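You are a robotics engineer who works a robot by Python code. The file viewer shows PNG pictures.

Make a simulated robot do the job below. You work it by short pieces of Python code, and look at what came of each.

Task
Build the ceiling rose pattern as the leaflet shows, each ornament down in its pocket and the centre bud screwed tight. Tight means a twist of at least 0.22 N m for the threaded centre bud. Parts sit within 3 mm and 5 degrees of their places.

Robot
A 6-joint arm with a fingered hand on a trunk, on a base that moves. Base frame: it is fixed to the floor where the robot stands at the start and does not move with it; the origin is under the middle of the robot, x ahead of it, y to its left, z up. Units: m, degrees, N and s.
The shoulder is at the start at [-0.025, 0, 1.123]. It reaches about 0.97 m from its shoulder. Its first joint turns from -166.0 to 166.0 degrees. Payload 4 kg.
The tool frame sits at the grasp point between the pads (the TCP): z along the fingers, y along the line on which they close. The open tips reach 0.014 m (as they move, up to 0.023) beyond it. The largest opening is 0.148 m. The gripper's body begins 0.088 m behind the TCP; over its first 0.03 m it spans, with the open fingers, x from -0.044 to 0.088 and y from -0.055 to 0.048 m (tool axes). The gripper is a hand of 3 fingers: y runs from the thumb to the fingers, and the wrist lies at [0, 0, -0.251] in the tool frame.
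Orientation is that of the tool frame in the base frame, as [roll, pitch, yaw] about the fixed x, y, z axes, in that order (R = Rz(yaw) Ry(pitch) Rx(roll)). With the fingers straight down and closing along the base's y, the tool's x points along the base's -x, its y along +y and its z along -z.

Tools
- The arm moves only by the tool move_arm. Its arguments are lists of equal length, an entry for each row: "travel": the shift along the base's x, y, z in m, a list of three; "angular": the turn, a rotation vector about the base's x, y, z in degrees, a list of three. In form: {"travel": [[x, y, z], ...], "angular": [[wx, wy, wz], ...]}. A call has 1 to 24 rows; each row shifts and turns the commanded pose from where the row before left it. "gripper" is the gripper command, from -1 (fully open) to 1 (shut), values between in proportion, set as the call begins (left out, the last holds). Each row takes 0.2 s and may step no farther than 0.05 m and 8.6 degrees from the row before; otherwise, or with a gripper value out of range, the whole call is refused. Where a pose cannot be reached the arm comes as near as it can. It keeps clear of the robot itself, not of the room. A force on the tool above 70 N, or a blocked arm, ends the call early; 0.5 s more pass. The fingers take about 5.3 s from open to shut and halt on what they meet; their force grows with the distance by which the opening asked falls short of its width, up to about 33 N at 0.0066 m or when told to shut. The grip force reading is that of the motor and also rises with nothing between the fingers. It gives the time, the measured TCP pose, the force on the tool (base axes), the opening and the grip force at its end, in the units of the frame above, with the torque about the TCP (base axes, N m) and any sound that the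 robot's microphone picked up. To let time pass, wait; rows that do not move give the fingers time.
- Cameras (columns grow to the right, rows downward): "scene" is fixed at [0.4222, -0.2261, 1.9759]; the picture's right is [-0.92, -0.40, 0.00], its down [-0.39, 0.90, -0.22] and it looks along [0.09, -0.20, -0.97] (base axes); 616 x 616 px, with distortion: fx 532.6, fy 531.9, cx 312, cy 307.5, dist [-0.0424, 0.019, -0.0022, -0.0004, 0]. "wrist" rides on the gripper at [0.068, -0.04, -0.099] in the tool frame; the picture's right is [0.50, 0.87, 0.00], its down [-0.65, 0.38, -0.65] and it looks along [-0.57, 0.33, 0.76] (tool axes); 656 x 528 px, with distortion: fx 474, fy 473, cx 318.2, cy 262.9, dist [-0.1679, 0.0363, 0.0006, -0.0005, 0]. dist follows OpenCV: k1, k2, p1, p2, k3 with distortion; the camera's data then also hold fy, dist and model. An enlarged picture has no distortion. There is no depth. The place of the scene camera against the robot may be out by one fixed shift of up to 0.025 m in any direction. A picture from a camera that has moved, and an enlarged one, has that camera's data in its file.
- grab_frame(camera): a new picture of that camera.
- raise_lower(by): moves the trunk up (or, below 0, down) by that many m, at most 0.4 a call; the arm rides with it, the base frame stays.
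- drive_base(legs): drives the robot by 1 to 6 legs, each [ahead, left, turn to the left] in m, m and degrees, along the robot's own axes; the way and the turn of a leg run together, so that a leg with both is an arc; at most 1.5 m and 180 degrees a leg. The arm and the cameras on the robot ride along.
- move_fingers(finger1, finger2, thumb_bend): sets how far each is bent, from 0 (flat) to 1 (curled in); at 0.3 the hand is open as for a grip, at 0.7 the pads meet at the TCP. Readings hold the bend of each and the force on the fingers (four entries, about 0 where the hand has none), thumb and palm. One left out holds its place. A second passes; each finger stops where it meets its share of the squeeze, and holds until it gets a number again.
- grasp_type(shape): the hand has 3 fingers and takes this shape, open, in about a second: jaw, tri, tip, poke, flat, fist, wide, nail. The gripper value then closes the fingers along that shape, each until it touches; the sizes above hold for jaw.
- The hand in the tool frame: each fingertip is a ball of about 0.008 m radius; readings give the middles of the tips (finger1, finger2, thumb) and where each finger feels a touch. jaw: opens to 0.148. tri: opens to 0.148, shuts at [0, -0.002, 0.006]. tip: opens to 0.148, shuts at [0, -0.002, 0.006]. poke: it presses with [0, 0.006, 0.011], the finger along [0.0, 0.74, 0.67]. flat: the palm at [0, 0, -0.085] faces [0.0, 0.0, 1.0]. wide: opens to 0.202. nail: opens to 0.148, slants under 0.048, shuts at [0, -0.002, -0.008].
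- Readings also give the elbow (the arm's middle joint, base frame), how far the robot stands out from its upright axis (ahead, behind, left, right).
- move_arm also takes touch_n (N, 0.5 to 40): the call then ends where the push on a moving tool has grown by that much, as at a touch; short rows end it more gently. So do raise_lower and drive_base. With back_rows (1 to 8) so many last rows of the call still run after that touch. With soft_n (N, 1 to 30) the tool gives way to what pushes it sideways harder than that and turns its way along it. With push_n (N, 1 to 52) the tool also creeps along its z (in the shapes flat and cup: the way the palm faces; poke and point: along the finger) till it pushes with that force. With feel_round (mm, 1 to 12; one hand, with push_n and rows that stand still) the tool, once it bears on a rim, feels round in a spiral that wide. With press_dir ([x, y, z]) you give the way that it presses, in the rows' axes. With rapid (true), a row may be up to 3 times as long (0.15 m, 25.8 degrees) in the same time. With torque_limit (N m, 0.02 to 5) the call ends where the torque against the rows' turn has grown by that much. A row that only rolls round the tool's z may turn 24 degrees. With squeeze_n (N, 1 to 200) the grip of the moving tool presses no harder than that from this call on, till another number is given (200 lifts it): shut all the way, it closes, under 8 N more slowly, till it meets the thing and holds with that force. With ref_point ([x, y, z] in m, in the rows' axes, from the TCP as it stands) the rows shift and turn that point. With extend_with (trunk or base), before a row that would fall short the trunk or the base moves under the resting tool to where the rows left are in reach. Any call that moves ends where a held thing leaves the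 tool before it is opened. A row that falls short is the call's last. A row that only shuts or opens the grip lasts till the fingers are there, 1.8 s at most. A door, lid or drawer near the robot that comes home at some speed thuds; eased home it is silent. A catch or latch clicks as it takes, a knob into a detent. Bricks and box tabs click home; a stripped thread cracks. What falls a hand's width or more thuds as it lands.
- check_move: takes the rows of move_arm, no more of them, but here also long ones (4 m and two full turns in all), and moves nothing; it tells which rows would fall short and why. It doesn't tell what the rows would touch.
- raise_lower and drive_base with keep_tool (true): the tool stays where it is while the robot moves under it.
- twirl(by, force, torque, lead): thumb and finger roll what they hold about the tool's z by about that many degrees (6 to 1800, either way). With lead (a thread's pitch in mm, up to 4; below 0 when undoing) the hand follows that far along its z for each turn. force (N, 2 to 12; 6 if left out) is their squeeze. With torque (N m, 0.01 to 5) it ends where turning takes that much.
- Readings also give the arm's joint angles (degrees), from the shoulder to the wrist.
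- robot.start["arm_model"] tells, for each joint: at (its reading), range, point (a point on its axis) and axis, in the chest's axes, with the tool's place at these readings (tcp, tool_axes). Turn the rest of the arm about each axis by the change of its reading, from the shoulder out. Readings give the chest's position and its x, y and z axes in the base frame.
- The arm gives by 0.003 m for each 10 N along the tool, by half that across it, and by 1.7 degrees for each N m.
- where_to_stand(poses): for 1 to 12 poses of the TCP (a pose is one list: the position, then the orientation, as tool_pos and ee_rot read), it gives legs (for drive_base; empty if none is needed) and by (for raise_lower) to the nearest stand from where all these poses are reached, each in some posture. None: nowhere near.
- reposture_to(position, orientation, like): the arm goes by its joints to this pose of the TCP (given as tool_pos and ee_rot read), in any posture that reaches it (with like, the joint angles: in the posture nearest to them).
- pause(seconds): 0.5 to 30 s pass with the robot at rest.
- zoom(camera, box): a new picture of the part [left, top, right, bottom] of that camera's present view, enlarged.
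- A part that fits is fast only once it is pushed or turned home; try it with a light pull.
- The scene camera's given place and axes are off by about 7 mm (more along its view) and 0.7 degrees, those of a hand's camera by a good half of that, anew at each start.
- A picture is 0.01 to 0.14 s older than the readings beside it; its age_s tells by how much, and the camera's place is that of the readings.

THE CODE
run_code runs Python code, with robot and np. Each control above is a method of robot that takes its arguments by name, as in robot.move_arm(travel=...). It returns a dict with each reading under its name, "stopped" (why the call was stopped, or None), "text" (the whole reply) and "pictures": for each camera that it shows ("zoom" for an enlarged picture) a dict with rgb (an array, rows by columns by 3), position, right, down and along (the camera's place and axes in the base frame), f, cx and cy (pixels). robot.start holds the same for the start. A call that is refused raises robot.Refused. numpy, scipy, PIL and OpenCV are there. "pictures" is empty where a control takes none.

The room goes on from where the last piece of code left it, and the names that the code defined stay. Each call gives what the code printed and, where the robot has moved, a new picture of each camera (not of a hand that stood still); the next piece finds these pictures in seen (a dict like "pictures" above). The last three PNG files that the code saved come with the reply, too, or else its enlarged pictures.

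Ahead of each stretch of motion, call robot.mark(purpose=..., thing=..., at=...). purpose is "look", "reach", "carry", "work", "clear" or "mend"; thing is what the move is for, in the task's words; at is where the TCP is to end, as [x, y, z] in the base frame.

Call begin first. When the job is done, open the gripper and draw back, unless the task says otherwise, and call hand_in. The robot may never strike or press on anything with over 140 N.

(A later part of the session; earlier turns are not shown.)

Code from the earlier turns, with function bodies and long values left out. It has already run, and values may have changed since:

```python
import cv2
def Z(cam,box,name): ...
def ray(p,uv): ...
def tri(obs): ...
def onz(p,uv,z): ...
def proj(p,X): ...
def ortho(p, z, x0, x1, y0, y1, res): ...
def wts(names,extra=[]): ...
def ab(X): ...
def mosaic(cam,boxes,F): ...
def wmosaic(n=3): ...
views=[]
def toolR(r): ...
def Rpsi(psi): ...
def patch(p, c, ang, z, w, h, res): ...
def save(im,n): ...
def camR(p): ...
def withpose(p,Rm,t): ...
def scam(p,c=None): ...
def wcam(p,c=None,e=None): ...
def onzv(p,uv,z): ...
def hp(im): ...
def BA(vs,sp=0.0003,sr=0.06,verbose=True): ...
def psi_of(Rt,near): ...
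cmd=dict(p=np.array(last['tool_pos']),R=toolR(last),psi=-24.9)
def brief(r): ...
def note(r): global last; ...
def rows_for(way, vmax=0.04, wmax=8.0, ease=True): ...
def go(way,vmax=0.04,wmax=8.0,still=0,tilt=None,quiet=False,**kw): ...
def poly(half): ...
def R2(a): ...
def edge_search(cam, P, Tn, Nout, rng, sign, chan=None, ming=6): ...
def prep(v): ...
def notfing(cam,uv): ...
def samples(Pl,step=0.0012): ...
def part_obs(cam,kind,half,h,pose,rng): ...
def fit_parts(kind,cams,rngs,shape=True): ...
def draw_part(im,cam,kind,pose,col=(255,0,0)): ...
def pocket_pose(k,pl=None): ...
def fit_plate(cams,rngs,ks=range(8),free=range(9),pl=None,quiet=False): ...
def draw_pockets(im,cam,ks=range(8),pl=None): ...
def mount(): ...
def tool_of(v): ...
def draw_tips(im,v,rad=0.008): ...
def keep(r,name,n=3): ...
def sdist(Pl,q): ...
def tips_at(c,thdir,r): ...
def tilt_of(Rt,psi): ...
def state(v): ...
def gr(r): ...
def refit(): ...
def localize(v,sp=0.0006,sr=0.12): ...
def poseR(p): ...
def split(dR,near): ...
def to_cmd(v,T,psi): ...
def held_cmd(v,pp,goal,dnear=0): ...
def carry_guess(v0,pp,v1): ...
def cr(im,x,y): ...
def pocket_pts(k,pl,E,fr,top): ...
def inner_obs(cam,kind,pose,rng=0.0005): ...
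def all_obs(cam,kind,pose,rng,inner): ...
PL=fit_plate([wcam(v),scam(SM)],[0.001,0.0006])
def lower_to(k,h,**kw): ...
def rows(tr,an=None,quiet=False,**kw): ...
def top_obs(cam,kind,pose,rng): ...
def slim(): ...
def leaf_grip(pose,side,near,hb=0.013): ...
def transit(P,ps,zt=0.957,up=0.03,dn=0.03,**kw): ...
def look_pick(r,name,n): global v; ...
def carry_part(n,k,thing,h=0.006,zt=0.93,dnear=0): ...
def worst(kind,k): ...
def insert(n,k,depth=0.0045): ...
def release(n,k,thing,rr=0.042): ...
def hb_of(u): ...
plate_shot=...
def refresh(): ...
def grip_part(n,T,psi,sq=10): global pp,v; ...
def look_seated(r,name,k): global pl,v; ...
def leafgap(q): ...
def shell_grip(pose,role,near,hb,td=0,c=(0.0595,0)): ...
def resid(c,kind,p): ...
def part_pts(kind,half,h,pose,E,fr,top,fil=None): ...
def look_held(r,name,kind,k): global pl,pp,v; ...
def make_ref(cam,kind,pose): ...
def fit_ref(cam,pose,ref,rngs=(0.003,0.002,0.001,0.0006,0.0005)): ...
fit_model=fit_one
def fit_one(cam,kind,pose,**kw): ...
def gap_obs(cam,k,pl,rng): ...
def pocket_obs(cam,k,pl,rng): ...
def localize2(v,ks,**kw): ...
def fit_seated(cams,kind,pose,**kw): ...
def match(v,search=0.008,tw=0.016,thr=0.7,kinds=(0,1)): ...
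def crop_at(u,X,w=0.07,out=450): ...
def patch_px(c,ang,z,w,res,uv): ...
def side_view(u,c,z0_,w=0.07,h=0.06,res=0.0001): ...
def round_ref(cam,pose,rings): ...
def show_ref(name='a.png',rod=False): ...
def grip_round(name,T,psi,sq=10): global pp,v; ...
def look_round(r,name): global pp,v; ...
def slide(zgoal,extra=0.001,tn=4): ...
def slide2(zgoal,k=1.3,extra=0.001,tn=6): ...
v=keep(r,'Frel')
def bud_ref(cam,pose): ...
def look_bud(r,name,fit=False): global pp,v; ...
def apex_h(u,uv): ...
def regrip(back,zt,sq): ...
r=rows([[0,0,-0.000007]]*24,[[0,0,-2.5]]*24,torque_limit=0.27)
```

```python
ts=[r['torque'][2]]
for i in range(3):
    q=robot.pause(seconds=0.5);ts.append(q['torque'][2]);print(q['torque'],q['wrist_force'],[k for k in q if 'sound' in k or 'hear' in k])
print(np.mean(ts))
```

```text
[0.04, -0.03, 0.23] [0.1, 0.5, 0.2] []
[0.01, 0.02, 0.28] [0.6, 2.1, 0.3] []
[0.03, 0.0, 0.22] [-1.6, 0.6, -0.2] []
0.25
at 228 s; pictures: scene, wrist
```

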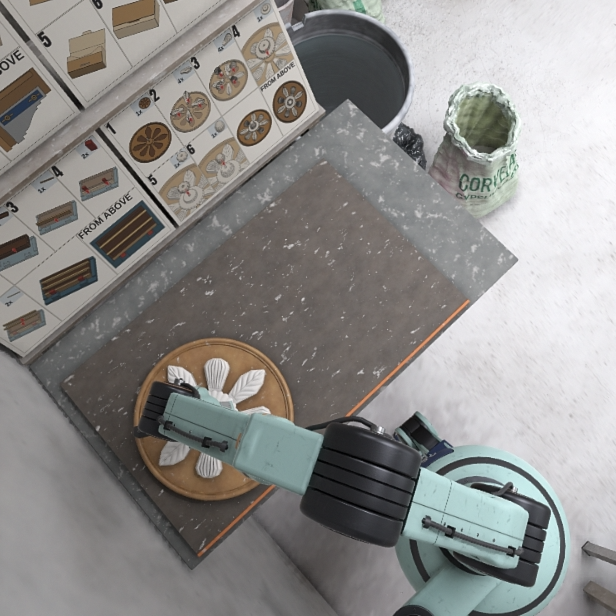

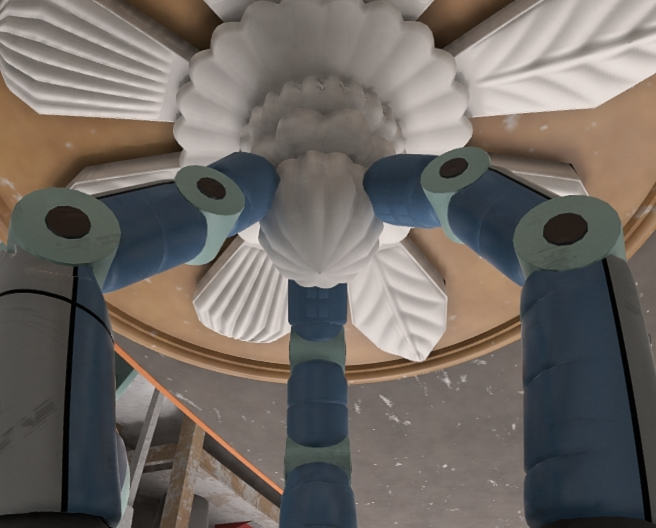

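```python
r=rows([[0,0,0]]*8,[[0,0,-1.5]]*8,torque_limit=0.08)
ts=[r['torque'][2]]
for i in range(2):
    q=robot.pause(seconds=0.5);ts.append(q['torque'][2])
print(ts,np.mean(ts));look_bud(r,'Bt7')
```

```text
stop: stopped in row 5: the torque grew by the amount asked; the commanded pose is now the measured one | t 230.2 pos [0.6239, -0.1612, 0.9349] rot [-179.7, 0.3, 5.8] F [-0.2, 0.3, -0.3] T [-0.03, 0.03, 0.27] w 0.0295 gf 18.0 ff [15.9, 15.4, 0.0, 0.1, 16.0, 0.0] 
 tips [[0.0186, 0.0105, 0.0053], [-0.0174, 0.0116, 0.0057], [0.0005, -0.021, 0.0044]] bend [0.63, 0.63, 0.62] J [-28.7, 28.6, 0.0, 100.3, -4.9, 44.7, 91.2]
   touch [[0.0142, 0.0066, 0.0049], [-0.014, 0.0075, 0.0058], [0.0005, -0.0167, 0.0049]]
   joints allow a turn about the tool's z of [80.0, -260.0]
   stops so far 1
   stopped in row 5 the torque grew by the amount asked; the commanded pose is now the measured one
[0.27, 0.32, 0.3] 0.2966666666666667
e [-0.1724 -1.578  -0.1862] [-0.013   0.0288  0.1   ]
e2 [-0.2053 -1.5866 -0.1879] [-0.0132  0.0248  0.1034] edges 15 med 0.024 speckle med 0.050
tool [ 0.6248 -0.1611  0.935 ] psi -174.21 tilt [0.2399 0.2873] minus cmd [0.8552 0.0611 0.1189] -0.01 minus read [0.8552 0.0611 0.1189]
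53 matches; (as gripped) OFF mm [0.8873 1.0259] above rod -14.65 yaw -149.14 tilt [-0.4273  1.0024]
at 231 s; pictures: scene, wrist, a.png
```

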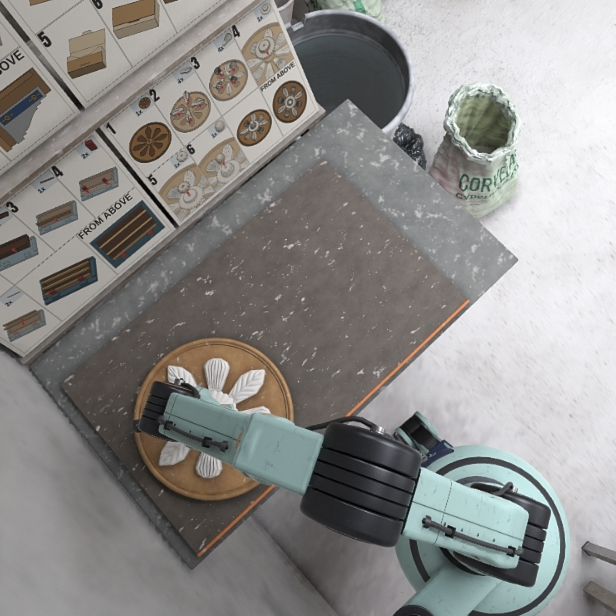

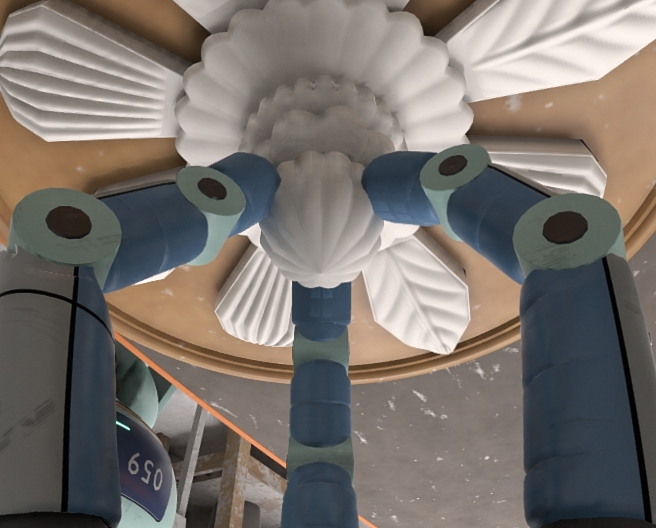

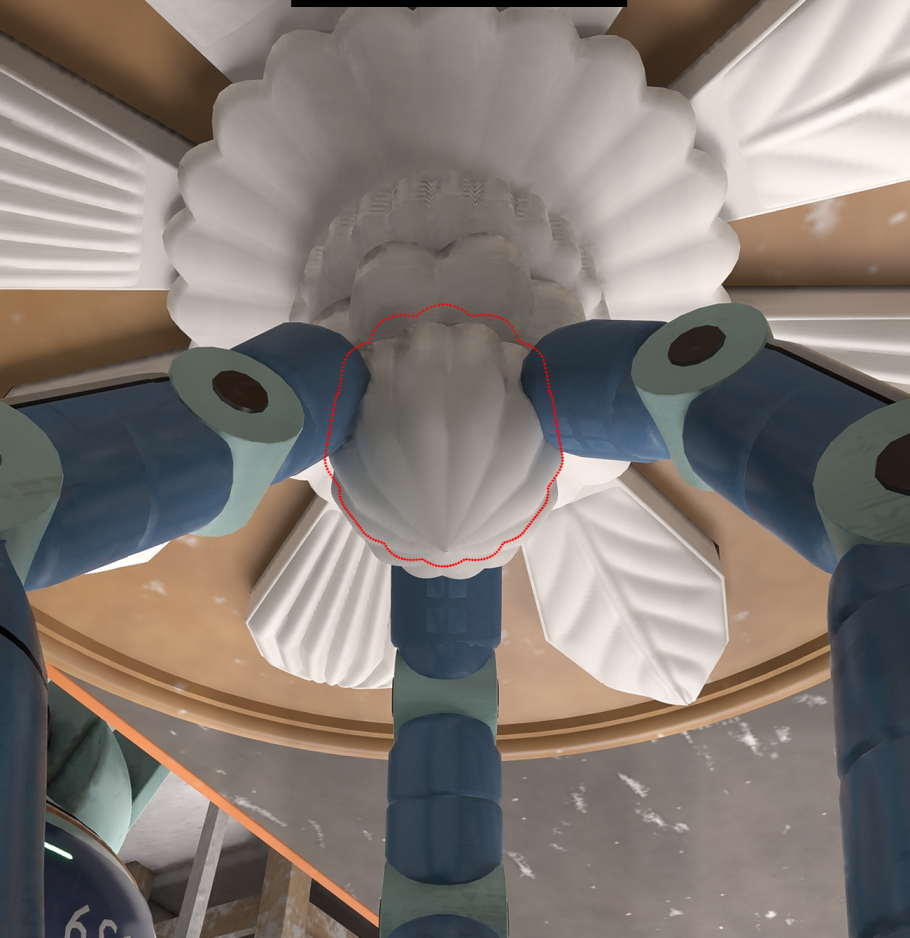

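```python
end=np.array([0.50,-0.45,1.03])
robot.mark(purpose='clear',thing='centre bud',at=end.tolist())
r=rows([[0,0,0]],gripper=gr(0.033),quiet=True)
p0=cmd['p'].copy()
r=go([(p0+[0,0,0.055],cmd['psi']),(end,cmd['psi'])],vmax=0.03,gripper=-1,still=1)
SP=plate_shot();c=scam(SP);save(patch(c,PL[:2],-114.28,0.88,0.34,0.34,0.0004),'a.png')
REF=None
for k in range(8):
    kind,g=pocket_pose(k);g[2]+=0.0003;q=fit_model(c,kind,g,rngs=(0.0012,),sz=1e-6,st=1e-4,quiet=True);print(k,kind,np.round((q-g)[:2]*1e3,2),round(q[3]-g[3],2))
ims=[]
for z,w in((0.886,0.12),(0.914,0.07)):
    im=patch(c,PL[:2],PL[2],z,w,w,w/600)[:599,:599];im=np.clip((im.astype(float)-110)*2,0,255).astype(np.uint8).copy()
    for a in range(0,360,45): d=R2(a)[:,0];cv2.line(im,tuple((300+d*215).astype(int).tolist()),tuple((300+d*295).astype(int).tolist()),(255,0,0),1,cv2.LINE_AA)
    ims.append(im)
save(np.hstack(ims),'b.png')
```

```text
stop: None | t 236.0 pos [0.5002, -0.4526, 1.0295] rot [-179.6, 0.1, 5.2] F [-0.2, -0.4, 0.0] T [0.0, 0.02, 0.01] w 0.1479 gf 0.1 ff [0.0, 0.1, 0.1, 0.0, 0.1, 0.0] 
 tips [[0.0709, 0.042, 0.0064], [-0.0713, 0.0418, 0.0059], [-0.0004, -0.0818, 0.0065]] bend [0.3, 0.3, 0.3] J [9.5, 13.9, 0.0, 105.6, 1.8, 53.2, 49.3]
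   joints allow a turn about the tool's z of [120.0, -220.0]
   stops so far 1
0 L [0.72 0.02] -0.23
1 S [-0.44 -0.18] 0.33
2 L [-0.1   0.03] 0.65
3 S [0.   0.42] -0.43
4 L [-0.15 -0.02] -0.58
5 S [0.37 0.22] -0.09
6 L [-0.07  0.15] 0.03
7 S [-0.1  -0.26] -0.07
at 236 s; pictures: scene, wrist, a.png, b.png
```

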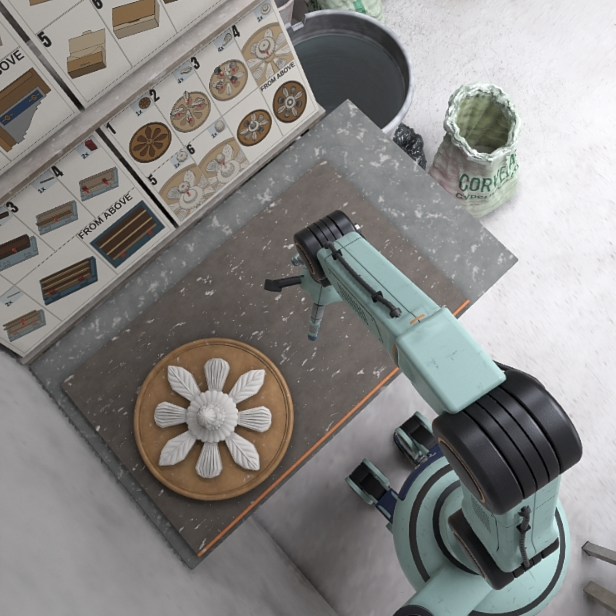

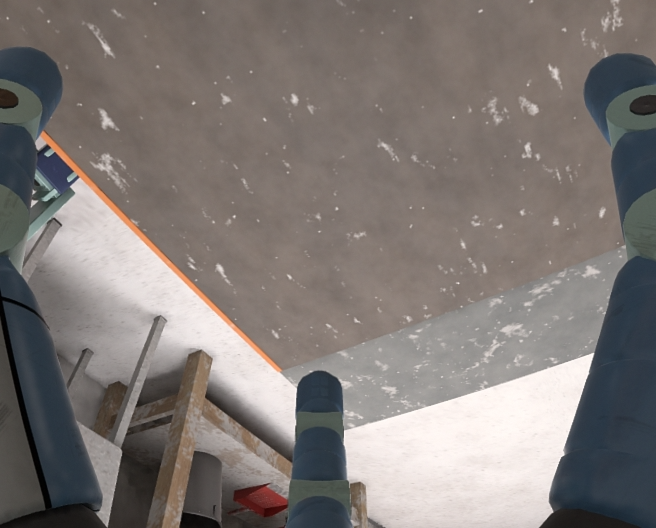

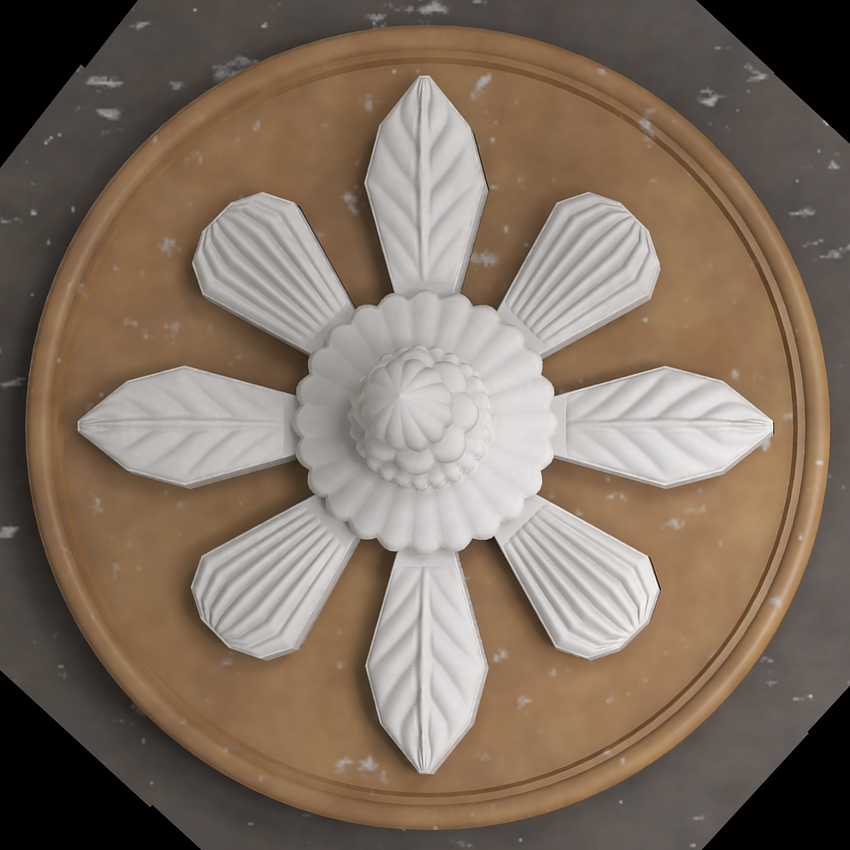

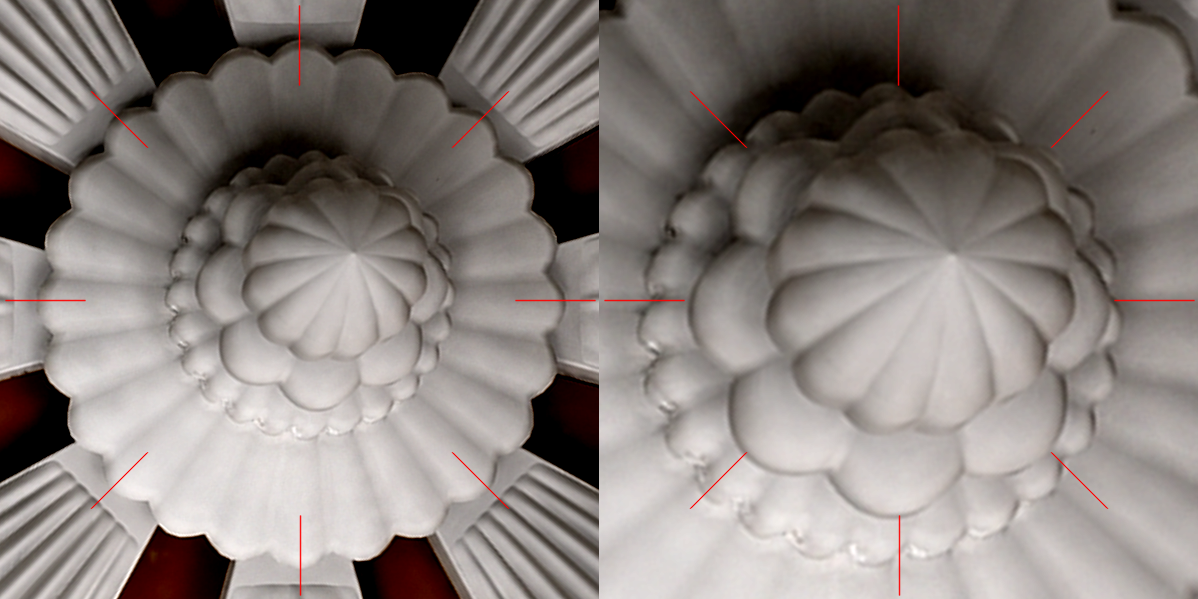

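Request:
hand_in()

```text
Handed in.
```

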